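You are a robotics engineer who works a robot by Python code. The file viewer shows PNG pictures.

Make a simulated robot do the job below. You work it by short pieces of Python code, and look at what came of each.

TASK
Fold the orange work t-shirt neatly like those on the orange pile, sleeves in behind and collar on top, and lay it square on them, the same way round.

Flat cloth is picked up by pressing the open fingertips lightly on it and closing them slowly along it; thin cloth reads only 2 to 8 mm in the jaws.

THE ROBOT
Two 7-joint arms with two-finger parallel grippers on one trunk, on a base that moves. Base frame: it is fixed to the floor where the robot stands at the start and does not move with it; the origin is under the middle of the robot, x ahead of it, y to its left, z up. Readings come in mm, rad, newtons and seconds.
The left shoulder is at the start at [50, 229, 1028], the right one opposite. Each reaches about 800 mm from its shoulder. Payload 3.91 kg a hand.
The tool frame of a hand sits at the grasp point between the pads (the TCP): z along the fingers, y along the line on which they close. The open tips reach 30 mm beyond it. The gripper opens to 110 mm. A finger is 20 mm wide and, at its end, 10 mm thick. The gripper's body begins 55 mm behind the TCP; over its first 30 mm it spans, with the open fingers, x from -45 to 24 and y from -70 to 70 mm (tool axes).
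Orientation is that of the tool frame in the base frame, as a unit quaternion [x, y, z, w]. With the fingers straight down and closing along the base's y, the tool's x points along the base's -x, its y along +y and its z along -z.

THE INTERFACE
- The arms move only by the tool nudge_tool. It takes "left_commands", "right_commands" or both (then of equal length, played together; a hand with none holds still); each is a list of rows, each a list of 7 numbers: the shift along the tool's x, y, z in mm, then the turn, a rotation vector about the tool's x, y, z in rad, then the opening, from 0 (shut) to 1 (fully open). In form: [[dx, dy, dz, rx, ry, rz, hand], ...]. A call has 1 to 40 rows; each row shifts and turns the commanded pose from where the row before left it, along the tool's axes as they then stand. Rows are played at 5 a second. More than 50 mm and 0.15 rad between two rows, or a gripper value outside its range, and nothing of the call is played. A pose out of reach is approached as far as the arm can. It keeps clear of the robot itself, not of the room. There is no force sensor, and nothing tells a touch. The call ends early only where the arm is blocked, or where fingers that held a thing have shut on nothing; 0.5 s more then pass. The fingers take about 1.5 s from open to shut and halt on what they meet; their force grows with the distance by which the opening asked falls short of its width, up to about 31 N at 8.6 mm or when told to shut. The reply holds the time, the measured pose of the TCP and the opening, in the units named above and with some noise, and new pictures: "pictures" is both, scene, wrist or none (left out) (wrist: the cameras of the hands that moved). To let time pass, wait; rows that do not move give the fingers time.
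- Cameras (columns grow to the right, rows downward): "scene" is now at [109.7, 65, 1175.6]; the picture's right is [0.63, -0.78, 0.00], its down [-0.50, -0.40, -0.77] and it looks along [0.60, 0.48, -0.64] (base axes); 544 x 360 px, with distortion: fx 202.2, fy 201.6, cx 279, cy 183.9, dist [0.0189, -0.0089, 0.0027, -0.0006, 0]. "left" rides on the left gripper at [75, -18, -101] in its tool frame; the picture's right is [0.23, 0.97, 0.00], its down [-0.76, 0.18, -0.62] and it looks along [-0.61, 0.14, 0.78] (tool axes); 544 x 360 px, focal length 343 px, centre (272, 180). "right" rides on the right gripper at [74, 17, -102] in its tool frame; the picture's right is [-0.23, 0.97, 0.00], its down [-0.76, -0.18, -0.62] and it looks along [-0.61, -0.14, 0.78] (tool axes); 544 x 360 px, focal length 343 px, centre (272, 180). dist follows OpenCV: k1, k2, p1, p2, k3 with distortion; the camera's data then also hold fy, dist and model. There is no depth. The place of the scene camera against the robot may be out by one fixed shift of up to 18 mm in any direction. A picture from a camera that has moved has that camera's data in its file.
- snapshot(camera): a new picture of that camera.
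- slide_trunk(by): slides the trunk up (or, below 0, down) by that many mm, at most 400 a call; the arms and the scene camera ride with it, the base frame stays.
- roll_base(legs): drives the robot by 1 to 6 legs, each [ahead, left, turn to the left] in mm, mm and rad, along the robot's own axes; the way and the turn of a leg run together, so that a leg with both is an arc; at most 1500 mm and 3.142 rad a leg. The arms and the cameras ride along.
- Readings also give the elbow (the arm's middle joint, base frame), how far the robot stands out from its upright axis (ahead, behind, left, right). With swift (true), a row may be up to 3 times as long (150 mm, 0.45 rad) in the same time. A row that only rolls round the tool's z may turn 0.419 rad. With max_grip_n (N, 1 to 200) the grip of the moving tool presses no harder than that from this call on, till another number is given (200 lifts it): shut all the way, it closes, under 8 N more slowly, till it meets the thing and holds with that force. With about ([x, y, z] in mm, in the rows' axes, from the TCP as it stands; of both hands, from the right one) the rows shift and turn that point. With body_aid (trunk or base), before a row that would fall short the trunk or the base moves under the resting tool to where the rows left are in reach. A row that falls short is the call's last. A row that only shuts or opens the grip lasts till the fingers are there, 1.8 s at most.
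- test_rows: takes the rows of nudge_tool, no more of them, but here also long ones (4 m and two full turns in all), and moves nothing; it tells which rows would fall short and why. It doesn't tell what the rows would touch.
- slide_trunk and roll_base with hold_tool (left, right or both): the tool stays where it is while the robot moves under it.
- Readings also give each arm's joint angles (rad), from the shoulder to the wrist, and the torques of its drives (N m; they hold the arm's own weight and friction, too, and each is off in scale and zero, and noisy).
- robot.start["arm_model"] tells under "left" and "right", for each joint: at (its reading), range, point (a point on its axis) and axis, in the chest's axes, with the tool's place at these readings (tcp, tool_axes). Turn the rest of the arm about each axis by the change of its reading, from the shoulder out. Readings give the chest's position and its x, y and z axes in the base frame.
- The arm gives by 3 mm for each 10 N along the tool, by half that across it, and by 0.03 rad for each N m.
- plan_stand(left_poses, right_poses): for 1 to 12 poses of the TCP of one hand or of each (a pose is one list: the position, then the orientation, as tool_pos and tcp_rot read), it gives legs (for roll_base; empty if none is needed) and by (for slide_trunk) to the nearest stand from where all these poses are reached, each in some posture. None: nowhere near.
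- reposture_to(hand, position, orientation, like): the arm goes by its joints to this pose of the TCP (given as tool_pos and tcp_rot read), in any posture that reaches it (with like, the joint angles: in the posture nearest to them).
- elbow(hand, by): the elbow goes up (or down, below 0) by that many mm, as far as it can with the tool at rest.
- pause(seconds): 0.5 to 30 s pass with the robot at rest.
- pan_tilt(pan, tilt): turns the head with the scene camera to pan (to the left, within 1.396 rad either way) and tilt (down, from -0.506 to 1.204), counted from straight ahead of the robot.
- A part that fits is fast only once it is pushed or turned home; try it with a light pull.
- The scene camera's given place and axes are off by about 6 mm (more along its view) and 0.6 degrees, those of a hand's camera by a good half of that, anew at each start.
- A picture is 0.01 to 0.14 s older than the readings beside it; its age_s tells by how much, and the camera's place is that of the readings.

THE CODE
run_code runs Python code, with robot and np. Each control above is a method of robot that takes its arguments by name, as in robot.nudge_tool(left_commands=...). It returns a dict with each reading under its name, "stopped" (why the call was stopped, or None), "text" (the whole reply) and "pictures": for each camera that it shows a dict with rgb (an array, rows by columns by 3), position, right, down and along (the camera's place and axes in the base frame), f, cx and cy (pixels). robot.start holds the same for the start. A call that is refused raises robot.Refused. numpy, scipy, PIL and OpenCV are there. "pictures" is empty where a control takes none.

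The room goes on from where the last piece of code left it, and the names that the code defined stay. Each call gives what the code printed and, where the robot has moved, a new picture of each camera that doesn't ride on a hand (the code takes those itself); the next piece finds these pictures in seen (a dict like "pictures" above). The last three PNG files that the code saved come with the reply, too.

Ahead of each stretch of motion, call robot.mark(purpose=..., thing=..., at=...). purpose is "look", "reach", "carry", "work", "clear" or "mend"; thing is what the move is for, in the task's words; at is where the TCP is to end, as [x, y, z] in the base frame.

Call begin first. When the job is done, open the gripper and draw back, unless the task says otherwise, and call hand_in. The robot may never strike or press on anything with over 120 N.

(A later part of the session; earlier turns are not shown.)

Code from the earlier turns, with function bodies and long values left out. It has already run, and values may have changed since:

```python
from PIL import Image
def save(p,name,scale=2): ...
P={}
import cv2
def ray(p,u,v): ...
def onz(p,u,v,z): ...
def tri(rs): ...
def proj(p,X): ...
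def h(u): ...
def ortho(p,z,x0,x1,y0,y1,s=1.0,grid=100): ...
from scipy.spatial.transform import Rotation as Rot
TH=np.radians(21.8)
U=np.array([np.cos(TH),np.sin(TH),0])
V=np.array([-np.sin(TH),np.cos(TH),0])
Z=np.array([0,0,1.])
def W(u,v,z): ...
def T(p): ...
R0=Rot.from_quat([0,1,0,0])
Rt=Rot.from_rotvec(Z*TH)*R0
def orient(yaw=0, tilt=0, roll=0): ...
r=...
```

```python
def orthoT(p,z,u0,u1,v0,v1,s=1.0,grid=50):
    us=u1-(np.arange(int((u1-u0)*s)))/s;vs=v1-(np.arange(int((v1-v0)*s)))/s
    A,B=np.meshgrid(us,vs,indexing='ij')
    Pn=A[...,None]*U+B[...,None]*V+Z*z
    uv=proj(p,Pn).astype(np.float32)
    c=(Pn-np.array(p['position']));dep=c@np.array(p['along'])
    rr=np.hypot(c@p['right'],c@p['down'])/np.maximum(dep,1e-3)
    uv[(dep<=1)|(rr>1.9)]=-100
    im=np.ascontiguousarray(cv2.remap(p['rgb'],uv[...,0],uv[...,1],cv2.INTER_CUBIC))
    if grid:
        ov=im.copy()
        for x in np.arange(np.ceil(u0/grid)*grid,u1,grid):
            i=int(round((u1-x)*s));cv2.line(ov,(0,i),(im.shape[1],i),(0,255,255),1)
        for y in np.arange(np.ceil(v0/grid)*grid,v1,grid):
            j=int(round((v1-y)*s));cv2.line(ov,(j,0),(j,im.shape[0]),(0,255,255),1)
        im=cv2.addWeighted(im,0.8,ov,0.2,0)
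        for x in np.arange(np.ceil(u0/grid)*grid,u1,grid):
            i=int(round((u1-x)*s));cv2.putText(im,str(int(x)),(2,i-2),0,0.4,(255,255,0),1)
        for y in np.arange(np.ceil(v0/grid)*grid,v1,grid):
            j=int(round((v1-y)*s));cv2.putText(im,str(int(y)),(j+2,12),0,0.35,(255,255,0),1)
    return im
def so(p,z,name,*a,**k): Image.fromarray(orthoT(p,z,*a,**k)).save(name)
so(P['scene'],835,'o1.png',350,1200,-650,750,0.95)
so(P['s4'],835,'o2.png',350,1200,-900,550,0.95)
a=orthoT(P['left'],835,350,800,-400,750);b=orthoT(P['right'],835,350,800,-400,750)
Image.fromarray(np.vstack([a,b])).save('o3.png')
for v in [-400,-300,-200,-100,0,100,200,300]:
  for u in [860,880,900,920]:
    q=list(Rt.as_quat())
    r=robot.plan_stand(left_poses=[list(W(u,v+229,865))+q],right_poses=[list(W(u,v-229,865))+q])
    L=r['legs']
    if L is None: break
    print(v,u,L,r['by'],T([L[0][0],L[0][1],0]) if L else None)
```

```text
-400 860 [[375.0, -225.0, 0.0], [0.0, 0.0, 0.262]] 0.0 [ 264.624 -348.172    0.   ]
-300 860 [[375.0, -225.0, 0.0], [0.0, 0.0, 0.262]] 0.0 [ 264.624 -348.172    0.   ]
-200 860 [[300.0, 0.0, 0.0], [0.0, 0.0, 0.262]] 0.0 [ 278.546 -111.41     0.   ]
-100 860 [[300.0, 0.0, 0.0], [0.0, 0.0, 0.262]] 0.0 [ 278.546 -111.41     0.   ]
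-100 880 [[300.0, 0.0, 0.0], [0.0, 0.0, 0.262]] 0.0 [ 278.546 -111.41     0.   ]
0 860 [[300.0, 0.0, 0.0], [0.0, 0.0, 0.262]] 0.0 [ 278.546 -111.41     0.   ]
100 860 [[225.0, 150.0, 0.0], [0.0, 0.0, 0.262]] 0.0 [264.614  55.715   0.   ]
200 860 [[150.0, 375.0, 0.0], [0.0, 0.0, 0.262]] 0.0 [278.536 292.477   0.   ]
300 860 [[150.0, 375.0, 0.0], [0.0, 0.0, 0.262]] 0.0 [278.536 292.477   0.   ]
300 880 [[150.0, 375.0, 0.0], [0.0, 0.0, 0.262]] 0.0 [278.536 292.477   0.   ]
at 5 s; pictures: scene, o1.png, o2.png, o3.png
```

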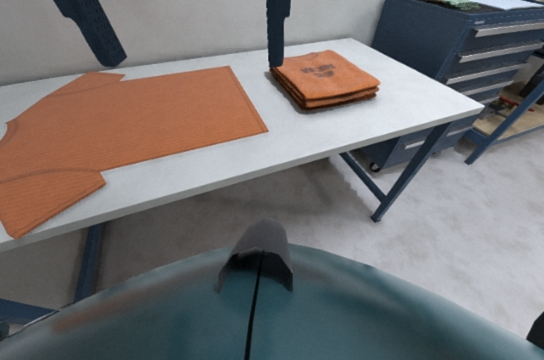

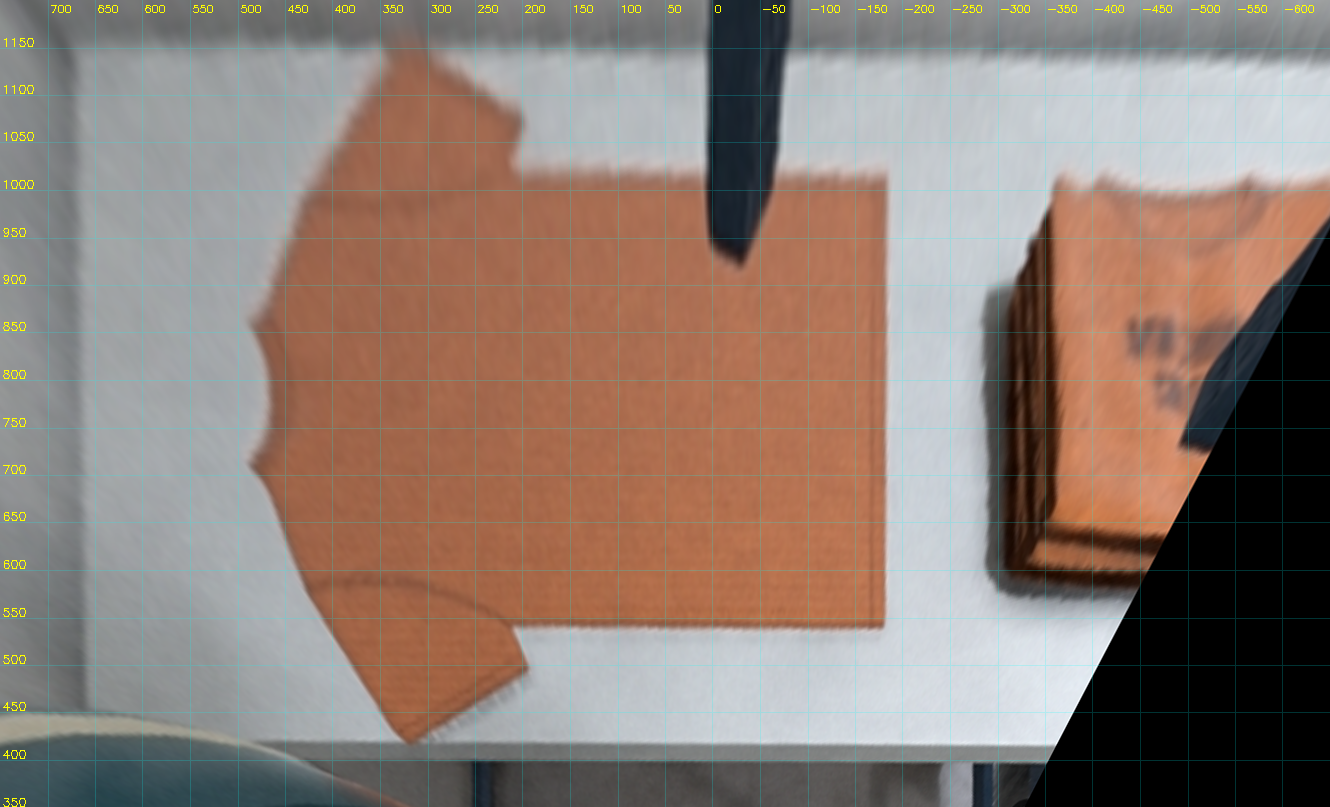

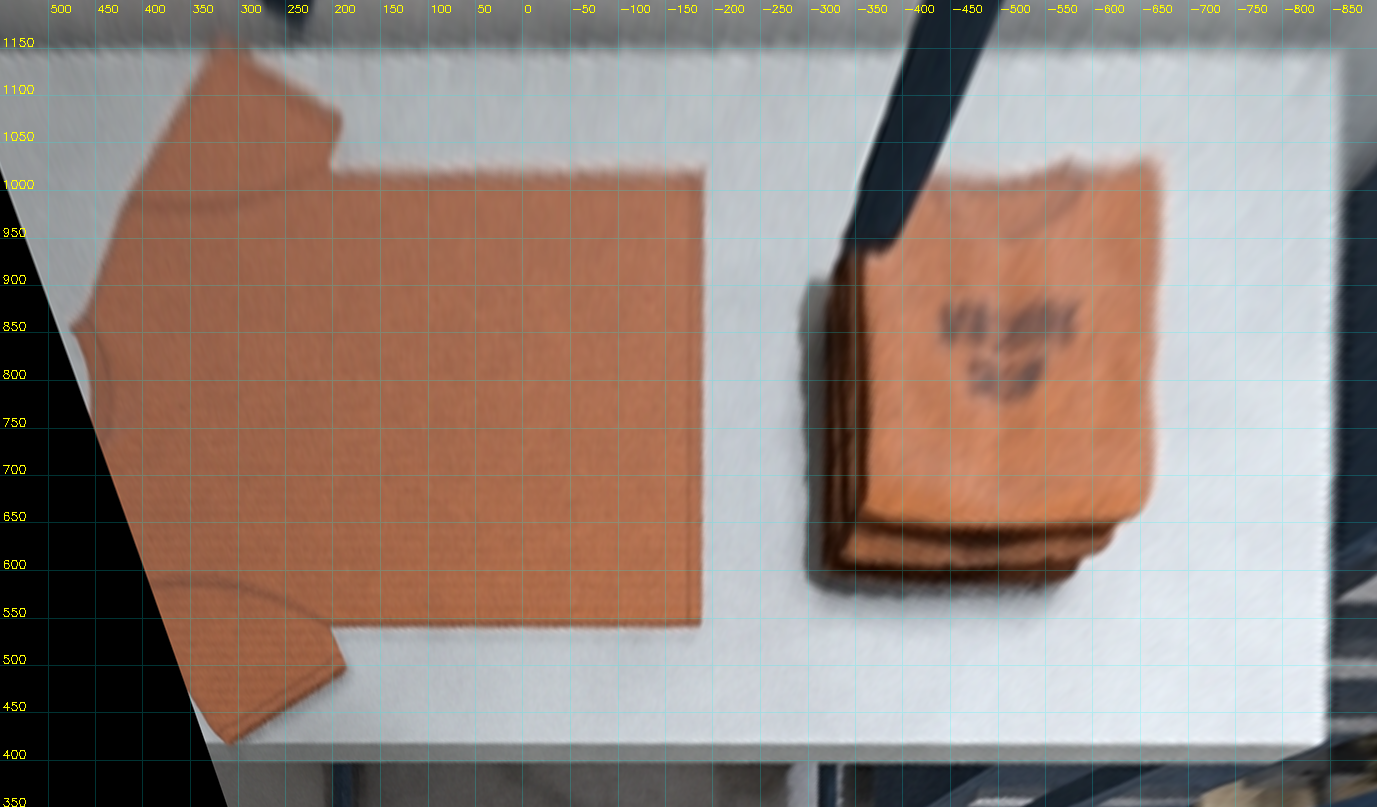

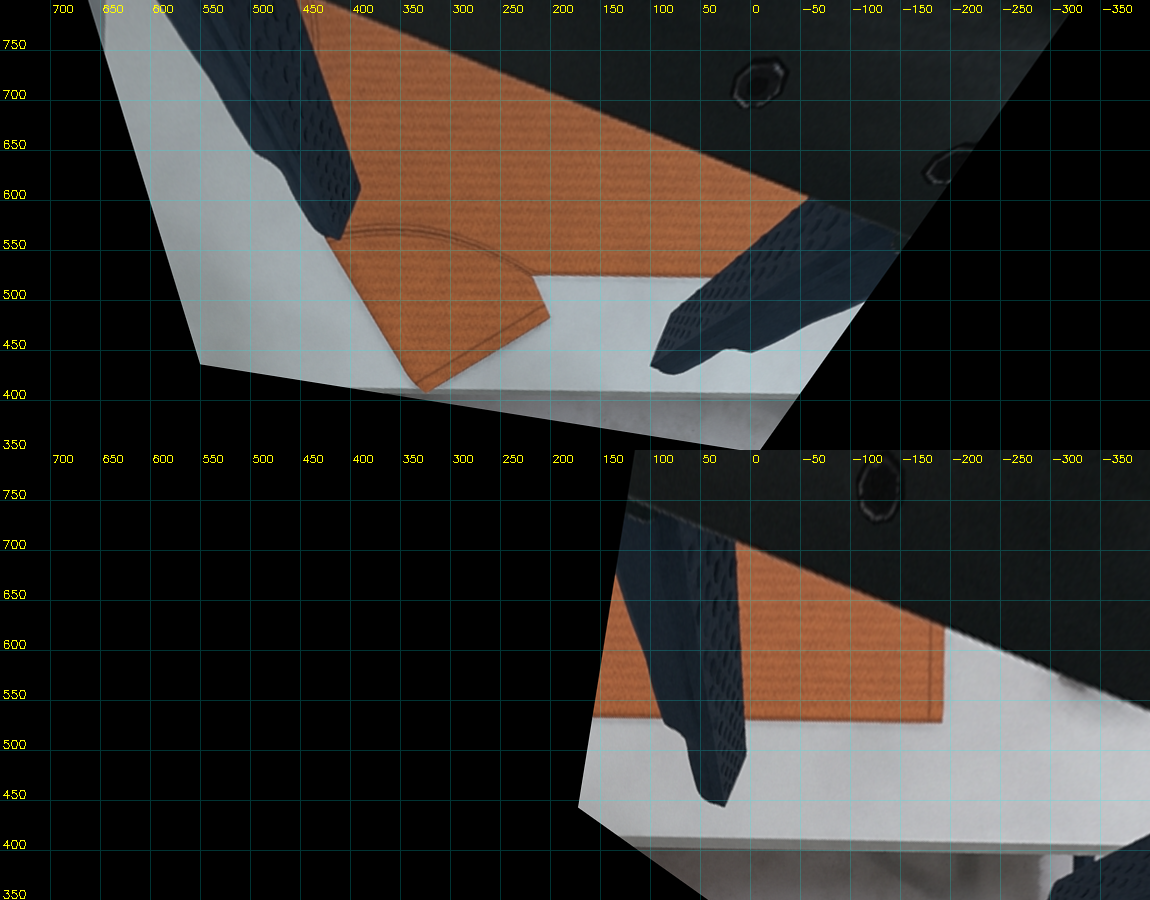

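```python
from scipy.optimize import least_squares
AM=robot.start['arm_model']
def fk(hand,q):
    m=AM[hand];R=np.eye(3);t=np.zeros(3);pts=[]
    for i in range(7):
        a=np.array(m['axis'][i]);a=a/np.linalg.norm(a);p=np.array(m['point'][i])
        pts.append(R@p+t)
        Ri=Rot.from_rotvec(a*(q[i]-m['at'][i])).as_matrix()
        t=R@(p-Ri@p)+t;R=R@Ri
    return R@np.array(m['tcp'])+t,R@np.array(m['tool_axes']).T,np.array(pts)
for e in [0.035,0.15,0.3,0.5,0.8,2.3,2.51]:
    q=np.array(AM['left']['at']);q[3]=e
    p,R,pts=fk('left',q);print(e,np.linalg.norm(pts[5]-pts[1]))
def ik(hand,pos,Rw,stand,q0,elb=None):
    # stand=(u,v,heading rel. table,chest z); pos in table frame
    Rc=Rot.from_rotvec(Z*(TH+stand[2]));c=W(stand[0],stand[1],stand[3])
    pt=Rc.inv().apply(W(*pos)-c);Rg=(Rc.inv()*Rw)
    rg=np.array(AM[hand]['range']);q0=np.clip(q0,rg[:,0]+.03,rg[:,1]-.03)
    def f(q):
        p,R,pts=fk(hand,q)
        return np.r_[p-pt,300*(Rot.from_matrix(R)*Rg.inv()).as_rotvec(),1.0*(q-q0)]
    s=least_squares(f,q0,bounds=(rg[:,0]+.02,rg[:,1]-.02))
    p,R,pts=fk(hand,s.x)
    return s.x,np.linalg.norm(s.fun[:6]),T(Rc.apply(pts[3])+c)
RL=orient(-np.pi/2);RR=orient(np.pi/2)
print(RL.as_matrix().T@U,RR.as_matrix().T@U)
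for cz in [1028,1130,1230]:
  st=(20,20,0,cz)
  for hand,Rw,pp in [('left',RL,[(455,315,950),(455,315,865),(350,315,880),(275,315,880),(454,315,1040),(633,315,880)]),('right',RR,[(550,-165,950),(550,-165,865),(370,-165,880),(454,-165,950),(540,-165,880)])]:
    q=np.array(AM[hand]['at'])
    for p in pp:
        q,e,el=ik(hand,p,Rw,st,q);print(cz,hand,p,q.round(2),round(e,1),el.round())
```

```text
0.035 610.7076808290973
0.15 611.3820025320898
0.3 609.2258873075315
0.5 601.0291390295747
0.8 577.5193597451557
2.3 285.8473553671246
2.51 227.67238673179915
[-0.  1.  0.] [-0. -1.  0.]
1028 left (455, 315, 950) [-0.51  2.4   0.47  1.82  2.23 -1.25 -1.02] 0.0 [ 201.  451. 1224.]
1028 left (455, 315, 865) [-0.67  2.4   0.42  1.88  2.11 -1.03 -0.96] 0.0 [ 230.  452. 1200.]
1028 left (350, 315, 880) [-0.3   2.27  0.2   2.28  2.02 -1.03 -0.81] 0.0 [ 148.  484. 1216.]
1028 left (275, 315, 880) [-0.01  2.32 -0.06  2.49  2.05 -0.96 -0.83] 11.0 [  93.  477. 1238.]
1028 left (454, 315, 1040) [-0.34  2.55  0.4   1.67  2.46 -1.39 -1.18] 0.0 [ 174.  417. 1268.]
1028 left (633, 315, 880) [-1.13  2.55  0.87  1.13  2.09 -1.3  -1.22] 30.6 [ 315.  410. 1129.]
1028 right (550, -165, 950) [ 1.92  0.58 -1.75  1.39  1.85 -1.63 -0.78] 0.0 [ 325. -363. 1116.]
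1028 right (550, -165, 865) [ 1.78  0.61 -1.81  1.45  1.76 -1.48 -0.75] 0.0 [ 331. -369. 1080.]
1028 right (370, -165, 880) [ 1.91  0.93 -1.8   2.22  1.76 -1.49 -0.3 ] 0.0 [ 262. -445. 1091.]
1028 right (454, -165, 950) [ 1.97  0.78 -1.72  1.84  1.88 -1.63 -0.53] 0.0 [ 286. -414. 1117.]
1028 right (540, -165, 880) [ 1.81  0.63 -1.79  1.5   1.77 -1.51 -0.73] 0.0 [ 326. -376. 1085.]
1130 left (455, 315, 950) [-0.72  2.4   0.42  1.89  2.08 -1.   -0.94] 0.0 [ 237.  453. 1294.]
1130 left (455, 315, 865) [-0.93  2.44  0.39  1.86  1.96 -0.79 -0.87] 0.0 [ 276.  442. 1260.]
1130 left (350, 315, 880) [-0.65  2.36  0.15  2.27  1.73 -0.71 -0.61] 0.0 [ 219.  466. 1295.]
1130 left (275, 315, 880) [-0.49  2.24 -0.03  2.49  1.5  -0.75 -0.46] 7.6 [ 179.  492. 1290.]
1130 left (454, 315, 1040) [-0.55  2.37  0.5   1.84  2.19 -1.24 -0.99] 0.0 [ 204.  458. 1317.]
1130 left (633, 315, 880) [-1.13  2.55  0.62  1.3   2.17 -0.98 -1.21] 58.8 [ 315.  413. 1227.]
1130 right (550, -165, 950) [ 1.79  0.6  -1.88  1.46  1.78 -1.41 -0.76] 0.0 [ 332. -367. 1183.]
1130 right (550, -165, 865) [ 1.65  0.57 -1.94  1.43  1.69 -1.26 -0.75] 0.0 [ 340. -361. 1144.]
1130 right (370, -165, 880) [ 1.74  0.89 -1.98  2.21  1.48 -1.28 -0.25] 0.0 [ 278. -438. 1157.]
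1130 right (454, -165, 950) [ 1.83  0.79 -1.86  1.9   1.71 -1.42 -0.5 ] 0.0 [ 295. -417. 1183.]
1130 right (540, -165, 880) [ 1.66  0.61 -1.89  1.49  1.66 -1.31 -0.72] 0.0 [ 335. -371. 1146.]
1230 left (455, 315, 950) [-0.97  2.45  0.39  1.84  1.94 -0.76 -0.85] 0.0 [ 282.  441. 1352.]
1230 left (455, 315, 865) [-1.13  2.55  0.29  1.79  1.91 -0.52 -0.82] 18.5 [ 313.  418. 1323.]
1230 left (350, 315, 880) [-1.06  2.4   0.22  2.14  1.36 -0.56 -0.33] 0.0 [ 281.  455. 1327.]
1230 left (275, 315, 880) [-1.05  2.19  0.17  2.36  0.99 -0.71 -0.11] 0.0 [ 238.  499. 1305.]
1230 left (454, 315, 1040) [-0.88  2.24  0.67  1.89  1.88 -1.15 -0.84] 0.0 [ 235.  485. 1346.]
1230 left (633, 315, 880) [-1.13  2.55  0.43  1.44  2.19 -0.69 -1.18] 108.4 [ 314.  416. 1325.]
1230 right (550, -165, 950) [ 1.65  0.55 -2.    1.41  1.71 -1.21 -0.75] 0.0 [ 343. -356. 1244.]
1230 right (550, -165, 865) [ 1.49  0.49 -2.04  1.28  1.65 -1.07 -0.78] 0.0 [ 351. -338. 1198.]
1230 right (370, -165, 880) [ 1.53  0.8  -2.1   2.08  1.25 -1.1  -0.21] 0.0 [ 297. -420. 1211.]
1230 right (454, -165, 950) [ 1.65  0.75 -1.96  1.86  1.53 -1.23 -0.47] 0.0 [ 308. -408. 1241.]
1230 right (540, -165, 880) [ 1.47  0.55 -1.94  1.37  1.57 -1.14 -0.73] 0.0 [ 343. -354. 1196.]
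at 5 s; pictures: none, as the robot has not moved
```

```python
S={}
def upd(r):
    global S
    S=r; return r
def show(r=None):
    r=r or S
    print('t',r['time'],'stopped',r['stopped'])
    for hd in ['left','right']:
        print(hd,'T',T(r[hd+'_tool_pos']).round(1),'w',r[hd+'_gripper_width'],'q',r[hd+'_joint angles'],'tq',r[hd+'_joint torques'],'elb',T(r[hd+'_elbow']).round())
    ca=np.array(r['chest axes'])
    print('chest',T(r['chest position']).round(1),'head rel',round(np.arctan2(ca[0][1],ca[0][0])-TH,4),r['robot x, y, heading'],r['stands out'])
def snap(tag,cams=('scene','left','right')):
    for c in cams:
        P[tag+c[0]]=robot.snapshot(camera=c)['pictures'][c]
robot.mark(purpose='reach',thing='orange work t-shirt',at=list(W(455,315,960)))
upd(robot.roll_base(legs=[[0,0,float(TH)]]))
upd(robot.slide_trunk(by=130));show()
snap('a')
save(P['al'],'l.png');save(P['ar'],'r.png');so(P['as'],835,'o1.png',350,1200,-700,750,0.95)
```

```text
t 8.7 stopped None
left T [ 265.9  400.1 1258.3] w 110.0 q [0.412, 2.351, 0.023, 1.845, 2.424, -1.801, 0.208] tq [1.09, 10.25, 6.03, -4.55, 0.03, -0.17, -0.12] elb [ -19.  449. 1366.]
right T [ 284.9   54.  1250.6] w 110.0 q [2.37, 0.101, -1.482, 1.553, 2.374, -1.716, 1.56] tq [12.14, 2.25, 3.47, -3.82, 0.12, -0.08, 0.01] elb [ 265. -240. 1382.]
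chest [   0.3    0.1 1158.3] head rel -0.0011 [0.2, 0.5, 0.379] [340.0, 300.0, 520.0, 300.0]
at 9 s; pictures: scene, l.png, r.png, o1.png
```

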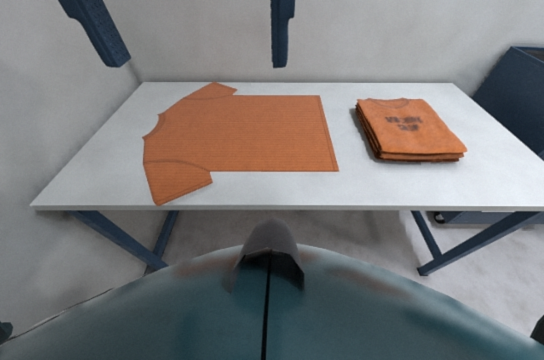

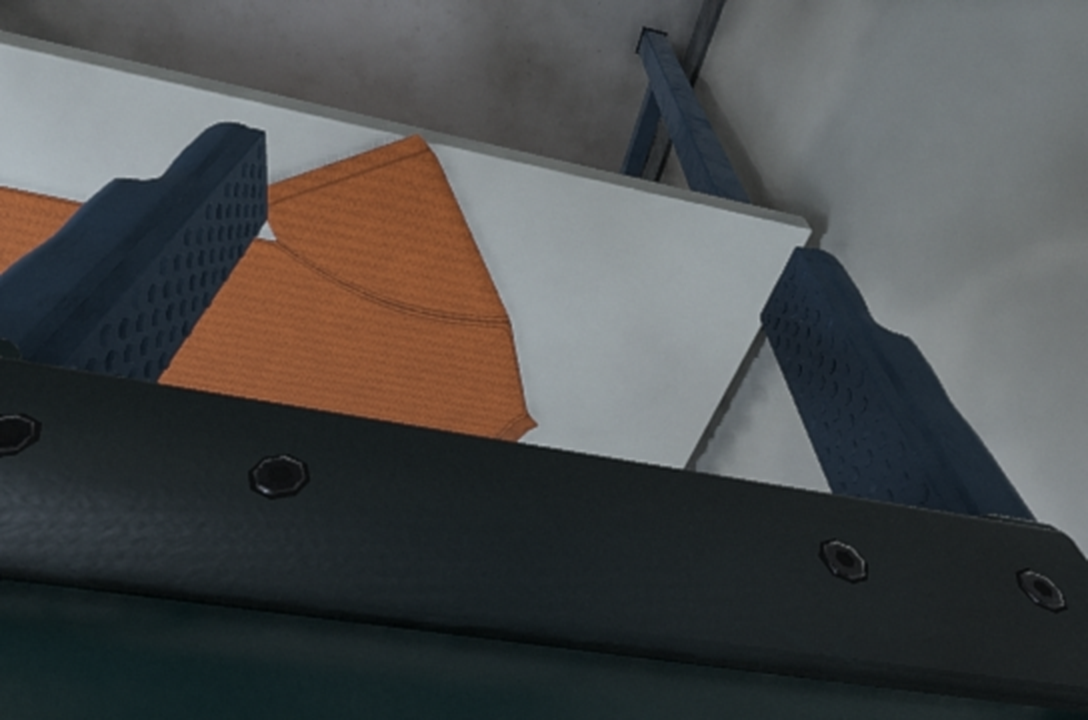

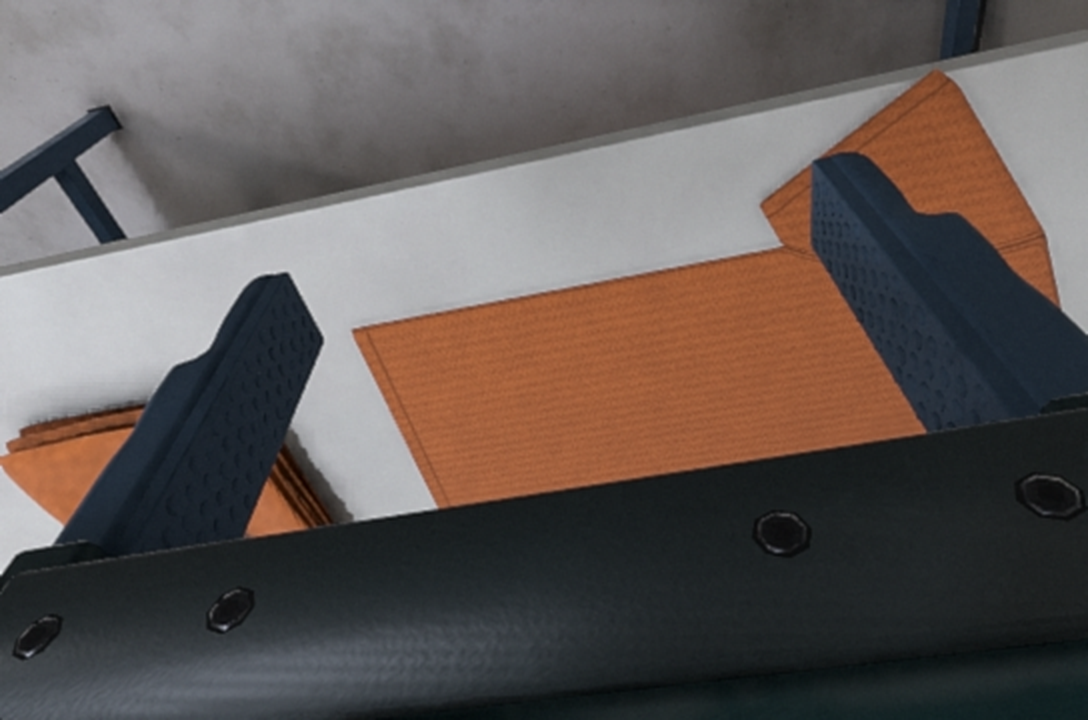

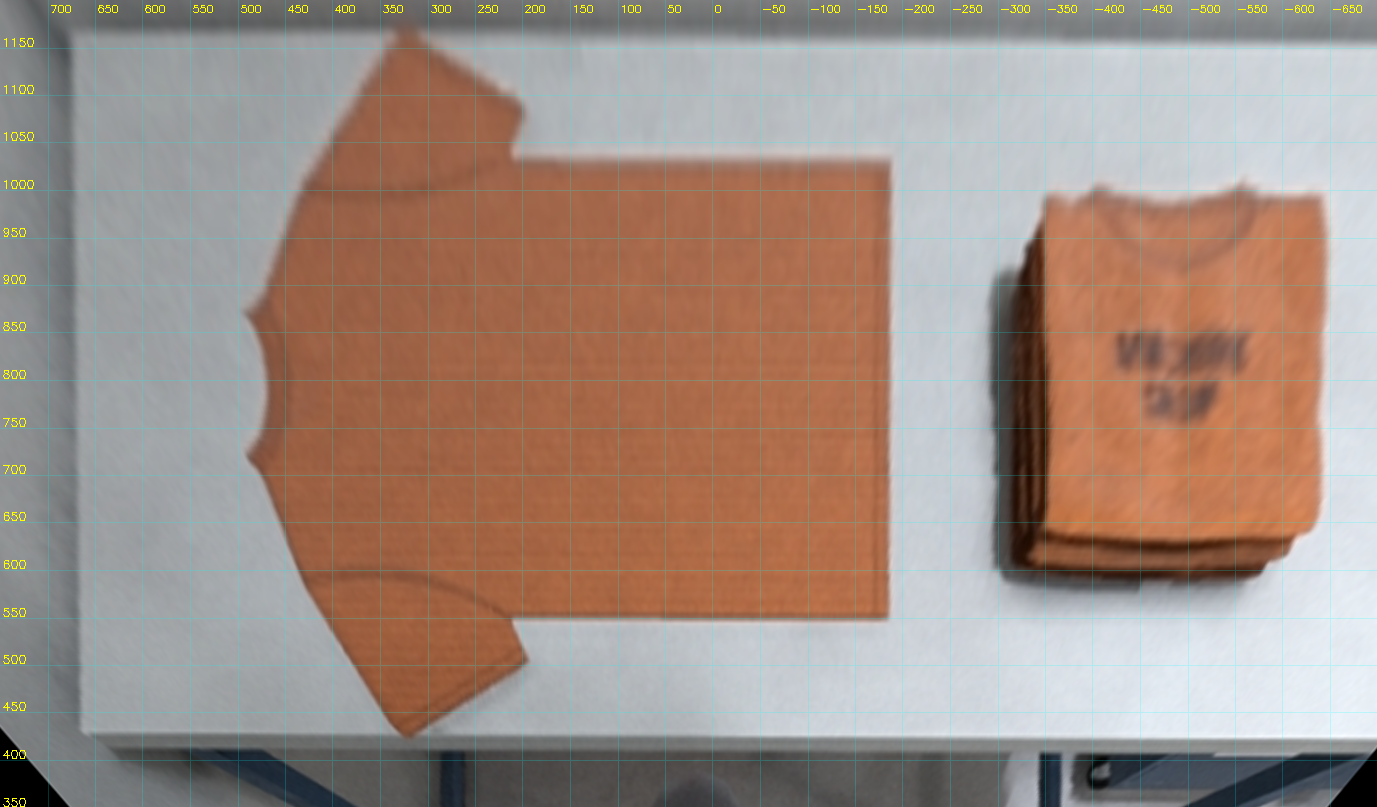

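```python
def crop(p,c,w=20,k=12):
    u,v=int(round(c[0])),int(round(c[1]))
    im=cv2.copyMakeBorder(p['rgb'],w,w,w,w,cv2.BORDER_CONSTANT)[v:v+2*w+1,u:u+2*w+1]
    im=cv2.resize(im,None,fx=k,fy=k,interpolation=cv2.INTER_CUBIC)
    x=(c[0]-u+w+.5)*k;y=(c[1]-v+w+.5)*k
    cv2.drawMarker(im,(int(x),int(y)),(0,255,0),cv2.MARKER_CROSS,10,1);return im
H=lambda a,b:(h(a),h(b))
obs={
'cuff':{'scene':H(515,369),'s4':H(213,368),'as':(212.7,182.3),'left':H(453,184),'ar':H(760,206)},
'pit':{'scene':H(515,347),'s4':H(200,343),'as':(210,171),'left':H(494,239),'al':H(275,240),'ar':H(782,247)},
'hem':{'scene':H(826,406),'s2':H(440,385),'s4':H(537,263),'as':(338.3,171),'right':H(583,406),'ar':H(352,329)},
'sh':{'left':H(818,246),'al':H(511,322),'ar':H(1045,236)},
'neck':{'scene':H(411,268),'as':(141.5,137),'al':H(538,426)},
'fhem':{'scene':H(784,249),'s2':H(351,268),'s4':H(459,131),'as':(320.5,95.3)},
'tc':{'as':(29,205.5),'al':H(811,230)},
}
tiles=[]
for n,o in obs.items():
    for k,c in o.items():
        t=crop(P[k],c,8,10);cv2.putText(t,n+' '+k,(2,12),0,0.45,(255,255,0),1);tiles.append(t)
while len(tiles)%8: tiles.append(np.zeros_like(tiles[0]))
Image.fromarray(np.vstack([np.hstack(tiles[i:i+8]) for i in range(0,len(tiles),8)])).save('t.png')
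for n,o in obs.items():
    w=[ray(P[k],*c) for k,c in o.items() if k in('left','right','al','ar')]
    if len(w)>1: x,e=tri(w);print(n,T(x),e)
st=(0,0,0,1158)
qa=np.array(S['left_joint angles']);qb,e,el=ik('left',(455,315,960),RL,st,np.array([1.8,.6,-1.8,1.5,1.8,-1.4,-.7]));print(qb,e,el)
for s in np.linspace(0,1,9):
    p,R,pts=fk('left',qa+(qb-qa)*s);print(p.round()+[0,0,1158],pts[3].round(),pts[5].round(),R[:,2].round(2))
```

```text
cuff [502.808 192.584 807.768] [np.float64(7.7), np.float64(7.7)]
pit [545.188 209.578 804.994] [np.float64(5.7), np.float64(6.5), np.float64(11.2)]
hem [ 551.472 -204.546  804.642] [np.float64(0.2), np.float64(0.2)]
sh [587.677 435.294 804.685] [np.float64(6.1), np.float64(6.4), np.float64(12.5)]
[ 1.809  1.062 -1.903  1.785  1.658 -1.427 -0.874] 0.0031235109149918626 [ 214.332  490.547 1191.208]
[ 265.  400. 1258.] [-19. 449. 208.] [266. 400. 290.] [-0. -0. -1.]
[ 267.  447. 1215.] [-31. 484. 158.] [256. 472. 245.] [ 0.06 -0.13 -0.99]
[ 280.  471. 1160.] [-26. 511. 106.] [264. 517. 185.] [ 0.09 -0.24 -0.97]
[ 305.  470. 1103.] [ -4. 529.  59.] [290. 532. 124.] [ 0.08 -0.33 -0.94]
[ 338.  448. 1052.] [ 32. 538.  22.] [328. 518.  70.] [ 0.05 -0.37 -0.93]
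[ 372.  412. 1012.] [ 77. 538.  -0.] [371. 481.  31.] [ 0.01 -0.36 -0.93]
[404. 371. 984.] [127. 530.  -6.] [409. 428.   8.] [-0.03 -0.3  -0.95]
[431. 336. 967.] [174. 514.   6.] [438. 369.  -4.] [-0.04 -0.17 -0.98]
[455. 315. 960.] [214. 491.  33.] [455. 315.  -8.] [-0. -0. -1.]
at 9 s; pictures: t.png
```

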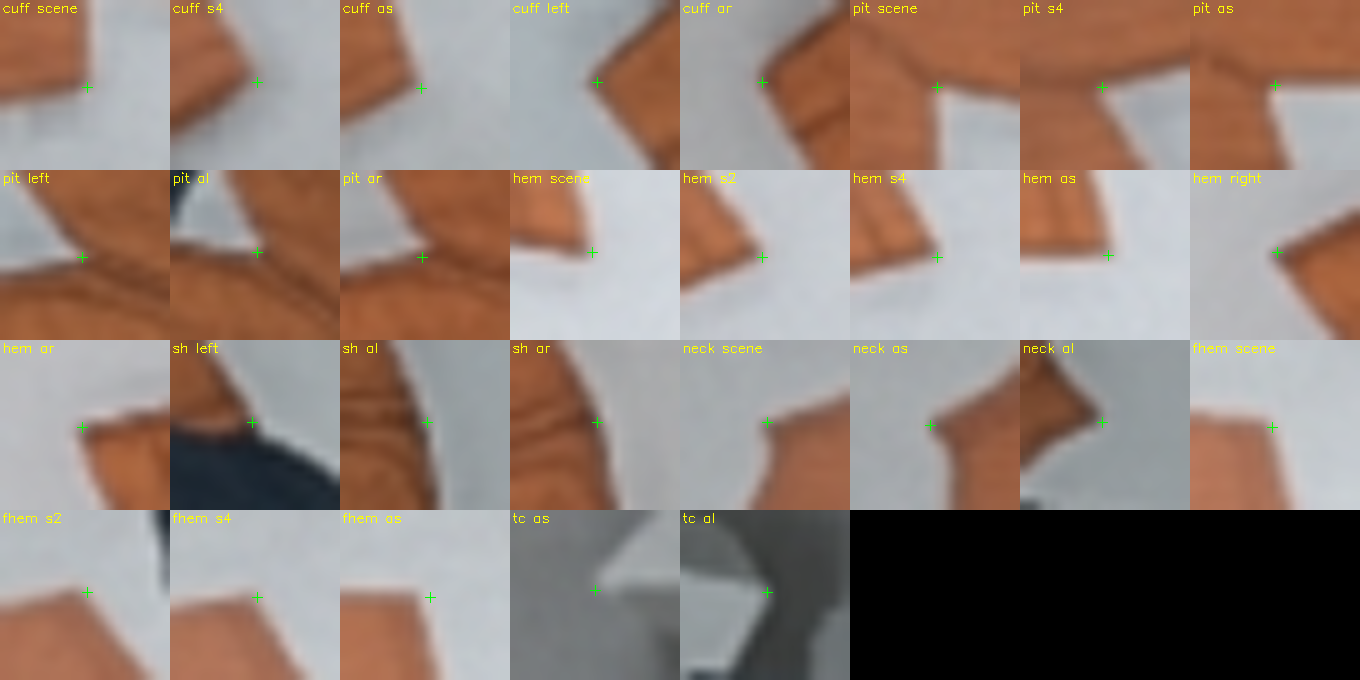

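```python
obs['fhem']={'scene':(391.0,124.0),'s2':(174.8,133.5),'s4':(228.8,65.0),'as':(319.3,94.9)}
obs['pit']['as']=(209.4,171.2);obs['cuff']['s4']=(105.6,183.6);obs['tc']['as']=(29,205.0)
camof={'scene':'s','s2':'s','s4':'s','as':'s','left':'l','al':'l','right':'r','ar':'r'}
def corr(p,cam,par):
    i='slr'.index(cam);dp=par[6*i:6*i+3];dr=par[6*i+3:6*i+6]
    Rm=np.stack([p['right'],p['down'],p['along']],1)
    R2=Rm@Rot.from_rotvec(dr).as_matrix()
    q=dict(p);q['position']=np.array(p['position'])+Rm@dp
    if cam=='s': q['position']=q['position']+p.get('Rc',np.eye(3))@par[18:21]
    q['right'],q['down'],q['along']=R2.T;return q
P['as']['Rc']=Rot.from_rotvec(Z*TH).as_matrix()
def bundle(obs,z0=820,zfix=None,off={}):
    names=list(obs)
    x0=[onz(P[list(obs[n])[0]],*obs[n][list(obs[n])[0]],z0)[:2] for n in names]
    sig=np.r_[4,4,7,[.007]*3,2.5,2.5,4,[.005]*3,2.5,2.5,4,[.005]*3,8,8,8]
    def f(x):
        par=x[:21];z=x[21];res=list(par/sig)
        if zfix: res.append((z-zfix)/1.0)
        for i,n in enumerate(names):
            X=np.r_[x[22+2*i:24+2*i],z+(-2 if n=='tc' else 0)]
            for k,c in obs[n].items():
                res+=list((proj(corr(P[k],camof[k],par),X)[0]-c)/(0.6 if camof[k]=='s' else 1.2))
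        return np.array(res)
    s=least_squares(f,np.r_[np.zeros(21),z0,np.ravel(x0)],x_scale='jac')
    C=np.linalg.inv(s.jac.T@s.jac)
    print('z',s.x[21],'+-',C[21,21]**.5,'cost',s.cost,len(s.fun));print(s.x[:21].reshape(7,3))
    for i,n in enumerate(names): print(n,T(np.r_[s.x[22+2*i:24+2*i],0])[:2].round(1))
    return s.x[:21],s.x[21]
PAR,ZT=bundle(obs)
```

```text
z 808.2738048790002 +- 5.533216910452281 cost 13.15107291199214 79
[[ 3.475  4.057 -1.9  ]
 [-0.01   0.005  0.004]
 [ 0.099  4.063  0.503]
 [-0.009  0.    -0.   ]
 [ 1.491 -2.252  0.846]
 [ 0.005  0.003 -0.007]
 [-4.542  0.019 -7.259]]
cuff [503.1 193.9]
pit [548.1 211.3]
hem [ 546.2 -195.7]
sh [589.3 436.2]
neck [723.5 494.5]
fhem [1030.9 -200.1]
tc [430.6 681.7]
at 9 s; pictures: none, as the robot has not moved
```

```python
CMD={}
def sync(hands=('left','right')):
    for hd in hands:
        CMD[hd]=[T(S[hd+'_tool_pos']),Rot.from_quat(S[hd+'_tcp_rot']),CMD[hd][2] if hd in CMD else S[hd+'_gripper_width']]
def rows_from(hd,poses):
    p,R,g=CMD[hd];out=[]
    for (p2,R2,g2) in poses:
        d=R.inv().apply(W(*(np.array(p2,float)-p)));rv=(R.inv()*R2).as_rotvec()
        out.append([float(x) for x in np.r_[d,rv,np.clip(g2/110,0,1)]]);p,R=np.array(p2,float),R2
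    return out
def seg(a,b,n,ease=True):
    out=[];rv=(a[1].inv()*b[1]).as_rotvec()
    for i in range(1,n+1):
        s=i/n
        if ease: s=0.5*s+0.5*(3*s*s-2*s**3)
        out.append((np.array(a[0],float)*(1-s)+np.array(b[0],float)*s,a[1]*Rot.from_rotvec(rv*s),a[2]*(1-s)+b[2]*s))
    return out
def play(L=None,R=None,test=False,**kw):
    a={}
    if L: a['left_commands']=rows_from('left',L)
    if R: a['right_commands']=rows_from('right',R)
    if test:
        r=robot.test_rows(**a);print(r['text']);return r
    r=upd(robot.nudge_tool(**a,**kw))
    if L: CMD['left']=[np.array(L[-1][0],float),L[-1][1],L[-1][2]]
    if R: CMD['right']=[np.array(R[-1][0],float),R[-1][1],R[-1][2]]
    if r['stopped']: print('STOPPED',r['stopped']);print(r['text'])
    return r
def err():
    for hd in ['left','right']:
        print(hd,'meas-cmd',(T(S[hd+'_tool_pos'])-CMD[hd][0]).round(1),T((Rot.from_quat(S[hd+'_tcp_rot'])*CMD[hd][1].inv()).as_rotvec()).round(3),'w',S[hd+'_gripper_width'],'tq',S[hd+'_joint torques'])
robot.mark(purpose='reach',thing='orange work t-shirt, near sleeve',at=list(W(476,322,930)))
upd(robot.reposture_to(hand='left',position=[float(x) for x in W(476,322,930)],orientation=[float(x) for x in RL.as_quat()],like=[1.8,0.9,-1.9,1.7,1.66,-1.4,-0.87]))
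show();sync()
robot.mark(purpose='reach',thing='orange work t-shirt, near hem corner',at=list(W(570,-172,930)))
play(R=seg(CMD['right'],((570,-172,930),RR,110),15));show();err()
snap('b')
save(P['bl'],'l.png');save(P['br'],'r.png')
```

```text
t 12.4 stopped None
left T [475.7 322.  930. ] w 110.0 q [1.752, 1.012, -1.936, 1.676, 1.651, -1.353, -0.929] tq [7.2, -1.01, 9.17, -0.27, -0.14, 0.02, -0.07] elb [ 229.  481. 1184.]
right T [ 284.4   54.  1251.2] w 110.0 q [2.37, 0.099, -1.48, 1.55, 2.374, -1.717, 1.56] tq [11.91, 2.16, 3.29, -3.44, 0.02, 0.04, 0.07] elb [ 265. -240. 1382.]
chest [   0.1   -0.  1158. ] head rel -0.0011 [0.2, 0.4, 0.379] [550.0, 300.0, 550.0, 300.0]
t 15.8 stopped None
left T [475.8 321.8 930. ] w 110.0 q [1.752, 1.012, -1.934, 1.676, 1.651, -1.353, -0.927] tq [7.43, -1.04, 8.67, -0.3, -0.1, -0.08, -0.09] elb [ 229.  481. 1183.]
right T [ 570.2 -172.5  929.1] w 110.0 q [1.587, 0.475, -1.731, 1.199, 1.644, -1.436, -0.853] tq [19.59, -0.35, 4.44, -0.02, -0.01, -0.05, 0.11] elb [ 335. -353. 1159.]
chest [   0.2   -0.1 1157.9] head rel -0.0011 [0.2, 0.4, 0.379] [640.0, 300.0, 550.0, 420.0]
left meas-cmd [ 0.1 -0.2  0. ] [-0.002 -0.001  0.003] w 110.0 tq [7.43, -1.04, 8.67, -0.3, -0.1, -0.08, -0.09]
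right meas-cmd [ 0.2 -0.5 -0.9] [0.003 0.007 0.002] w 110.0 tq [19.59, -0.35, 4.44, -0.02, -0.01, -0.05, 0.11]
at 16 s; pictures: scene, l.png, r.png
```

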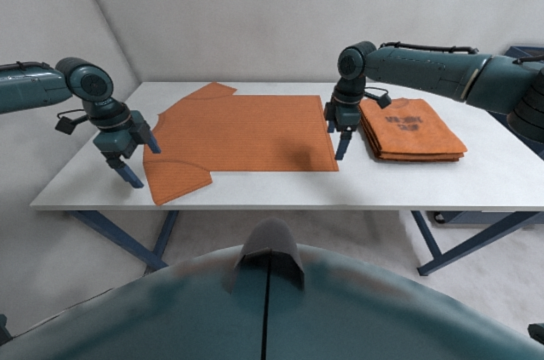

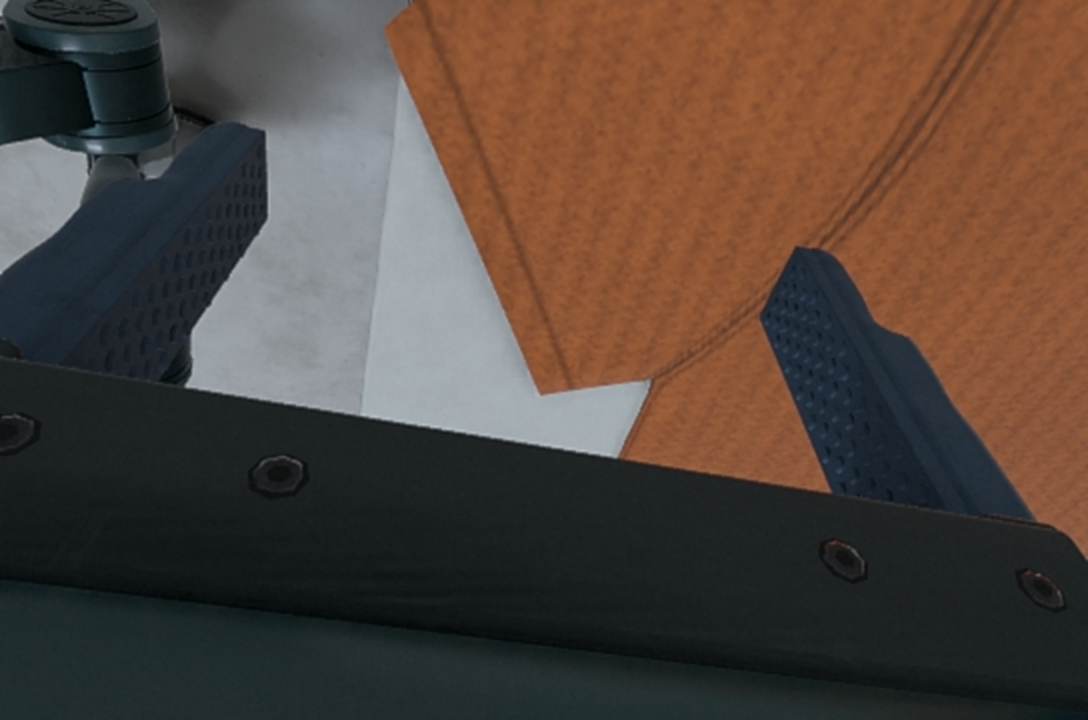

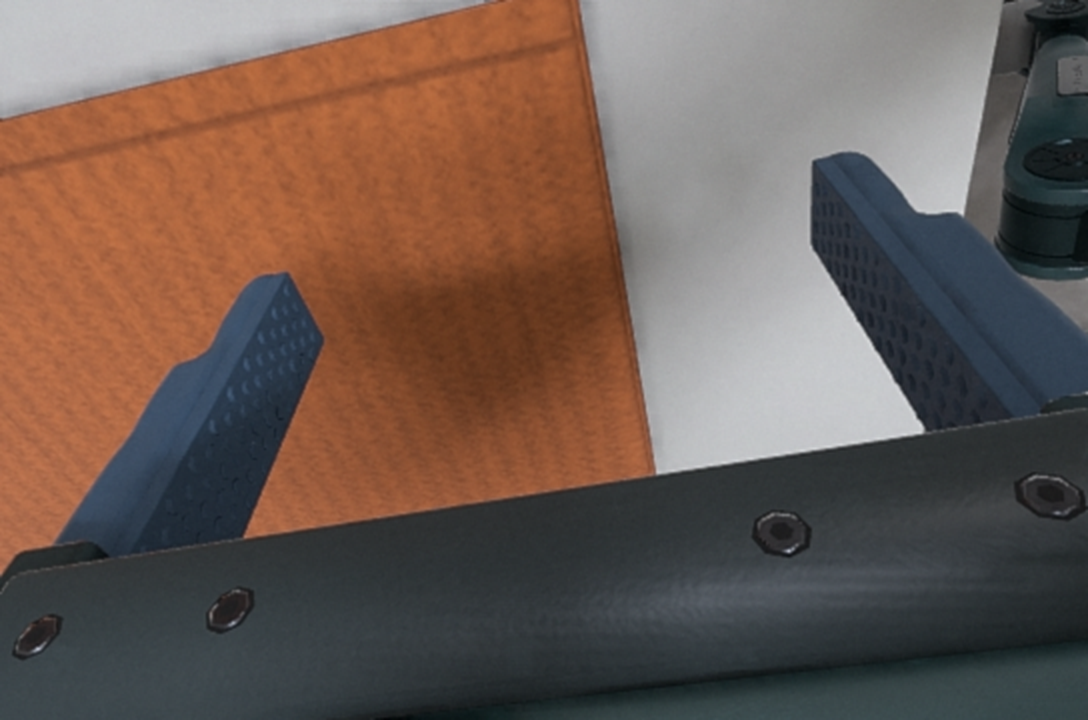

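```python
obs['cuff']['bl']=H(541,394);obs['pit']['bl']=H(650,379);obs['hem']['br']=H(577,-19)
camof.update(bl='l',br='r')
PAR,ZT=bundle(obs)
def C(tag):
    p=P[tag];cam=tag[-1]
    if cam=='s' and 'Rc' not in p: p['Rc']=np.array(S['chest axes']).T
    return corr(p,cam,PAR)
a=orthoT(C('bl'),ZT,380,680,150,450,2,grid=20);b=orthoT(C('br'),ZT,420,720,-280,20,2,grid=20)
Image.fromarray(np.hstack([a,b])).save('o3.png')
so(C('as'),ZT,'o1.png',350,1200,-700,750,0.95)
```

```text
z 799.8651602928943 +- 2.8865450674599438 cost 22.488894261264775 85
[[ 3.781  4.395  0.369]
 [-0.011  0.004  0.002]
 [ 1.914  3.446  2.441]
 [-0.008 -0.003 -0.002]
 [ 0.462  1.024  3.997]
 [ 0.008  0.    -0.01 ]
 [-4.471 -7.155 -7.999]]
cuff [506.6 190.8]
pit [552.2 209. ]
hem [ 552.5 -204.9]
sh [594.1 436.9]
neck [729.6 495. ]
fhem [1042.2 -207.2]
tc [433.5 683.6]
at 16 s; pictures: o3.png, o1.png
```

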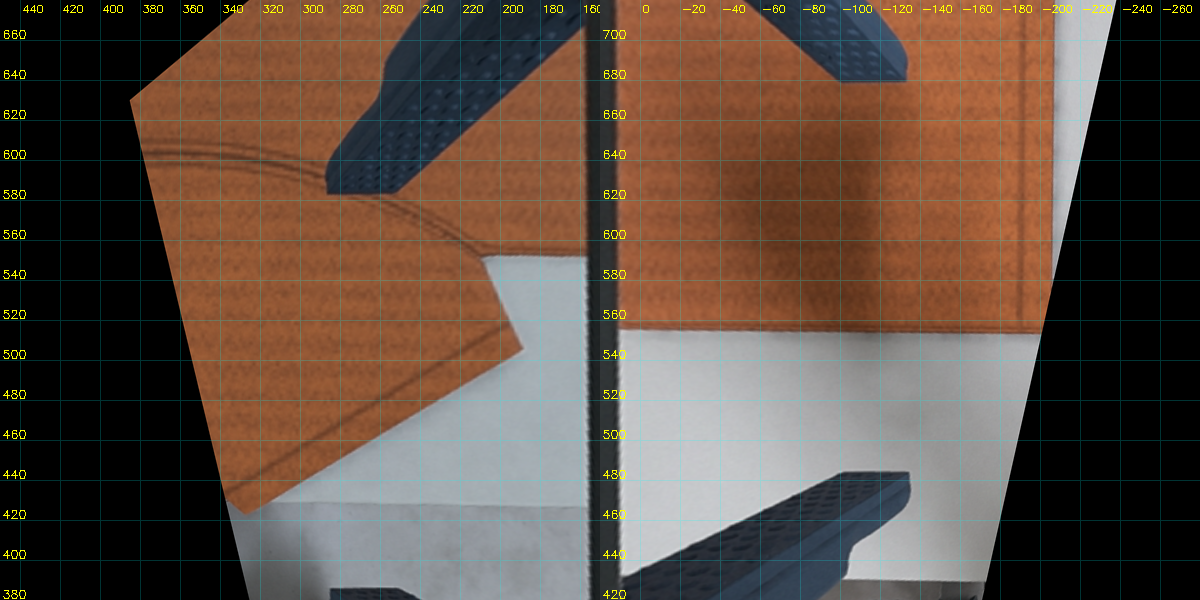

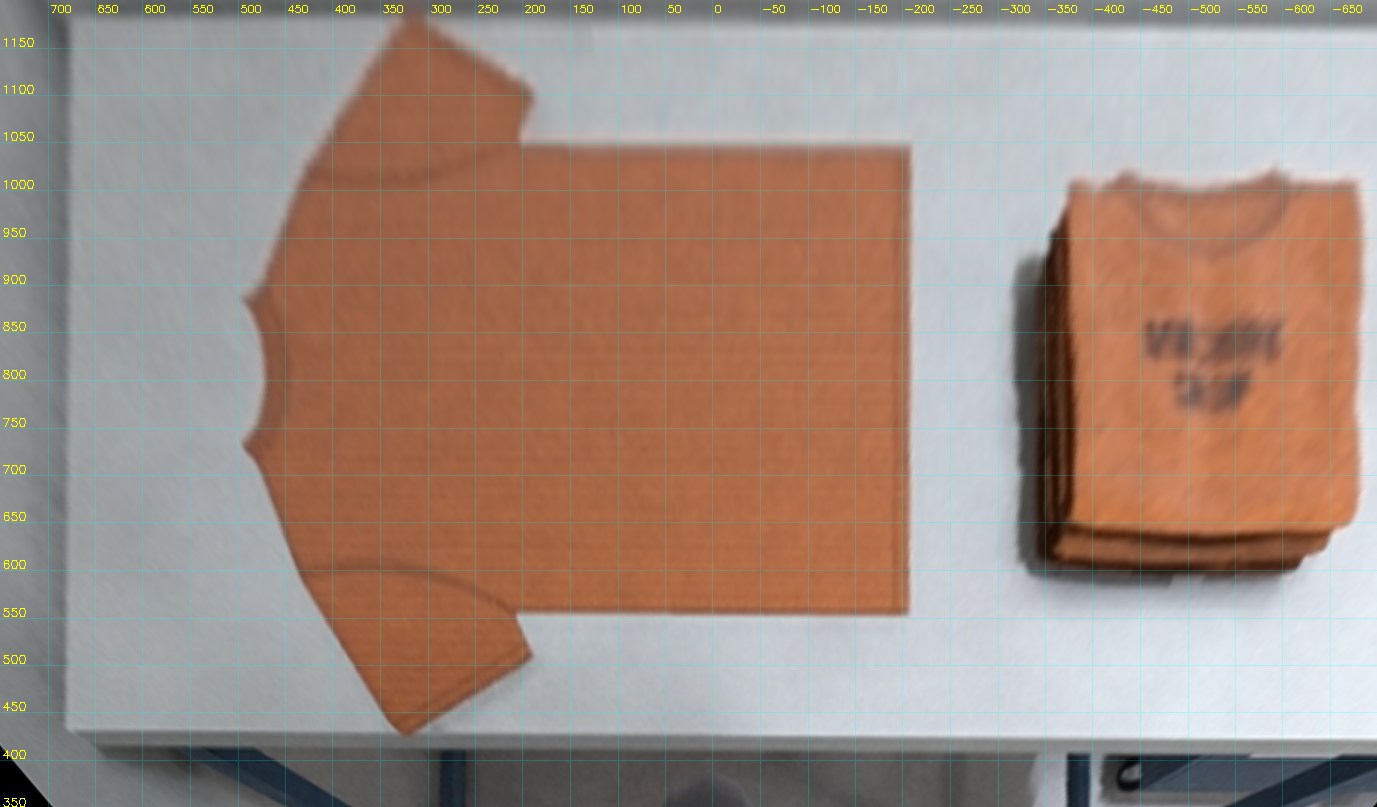

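```python
def jac(hd,q):
    p0,_,_=fk(hd,q);J=np.zeros((6,7))
    R0_=fk(hd,q)[1]
    for i in range(7):
        d=np.zeros(7);d[i]=1e-5;p,R,_=fk(hd,q+d);J[:3,i]=(p-p0)/1e-5/1000;J[3:,i]=Rot.from_matrix(R@R0_.T).as_rotvec()/1e-5
    return J
def force(hd,tq0):
    J=jac(hd,np.array(S[hd+'_joint angles']))
    return -np.linalg.lstsq(J[:3].T,np.array(S[hd+'_joint torques'])-tq0,rcond=None)[0]
robot.mark(purpose='reach',thing='orange work t-shirt, near sleeve and hem corner',at=list(W(474,322,830)))
GL=np.array([474,322,0.]);GR=np.array([594,-184,0.])
play(L=seg(CMD['left'],(GL+Z*842,RL,60),6),R=seg(CMD['right'],(GR+Z*842,RR,60),6));err()
TQ={hd:np.array(S[hd+'_joint torques']) for hd in CMD}
for z in [838,835,832]:
    play(L=[(GL+Z*z,RL,60)],R=[(GR+Z*z,RR,60)]);print(z);err()
    F={hd:force(hd,TQ[hd]) for hd in CMD};print(F)
    if max(F['left'][2],F['right'][2])>6: break
snap('c');save(P['cl'],'l.png');save(P['cr'],'r.png')
```

```text
left meas-cmd [ 0.7  0.4 -0.3] [ 0.002  0.001 -0.003] w 59.5 tq [7.74, 0.93, 8.26, 0.25, -0.17, -0.05, -0.1]
right meas-cmd [-0.1 -0.2 -0.5] [-0.001  0.002  0.001] w 59.5 tq [19.9, -0.07, 3.7, 0.1, -0.05, 0.05, 0.12]
838
left meas-cmd [ 0.9  0.3 -0.1] [ 0.001 -0.002 -0.003] w 59.5 tq [7.53, 0.45, 8.21, 0.09, -0.19, -0.02, -0.08]
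right meas-cmd [-0.4  0.2 -0.8] [-0.001  0.002  0.001] w 59.5 tq [20.44, -0.22, 3.64, -0.06, -0.02, -0.03, 0.08]
{'left': array([-1.125,  0.547,  1.398]), 'right': array([-0.087,  0.023, -0.751])}
835
left meas-cmd [ 0.4  0.4 -0.1] [ 0.001 -0.002 -0.003] w 59.5 tq [7.56, 0.61, 7.96, 0.11, -0.23, -0.01, -0.08]
right meas-cmd [-0.1  0.3 -0.2] [0.    0.    0.001] w 59.5 tq [19.52, -0.02, 3.4, 0.29, 0.01, 0.01, 0.09]
{'left': array([-0.818,  0.237,  1.329]), 'right': array([0.694, 0.096, 0.372])}
832
left meas-cmd [0.1 0.2 0.4] [ 0.001 -0.002 -0.001] w 59.5 tq [7.2, 1.28, 7.63, 0.65, -0.15, -0.14, -0.06]
right meas-cmd [0.  0.7 2.2] [-0.001 -0.003 -0.001] w 59.5 tq [17.08, -0.2, 2.72, 0.07, 0.03, 0.15, 0.05]
{'left': array([ 1.656, -0.269,  0.15 ]), 'right': array([-0.659, -0.38 ,  5.44 ])}
at 19 s; pictures: scene, l.png, r.png
```

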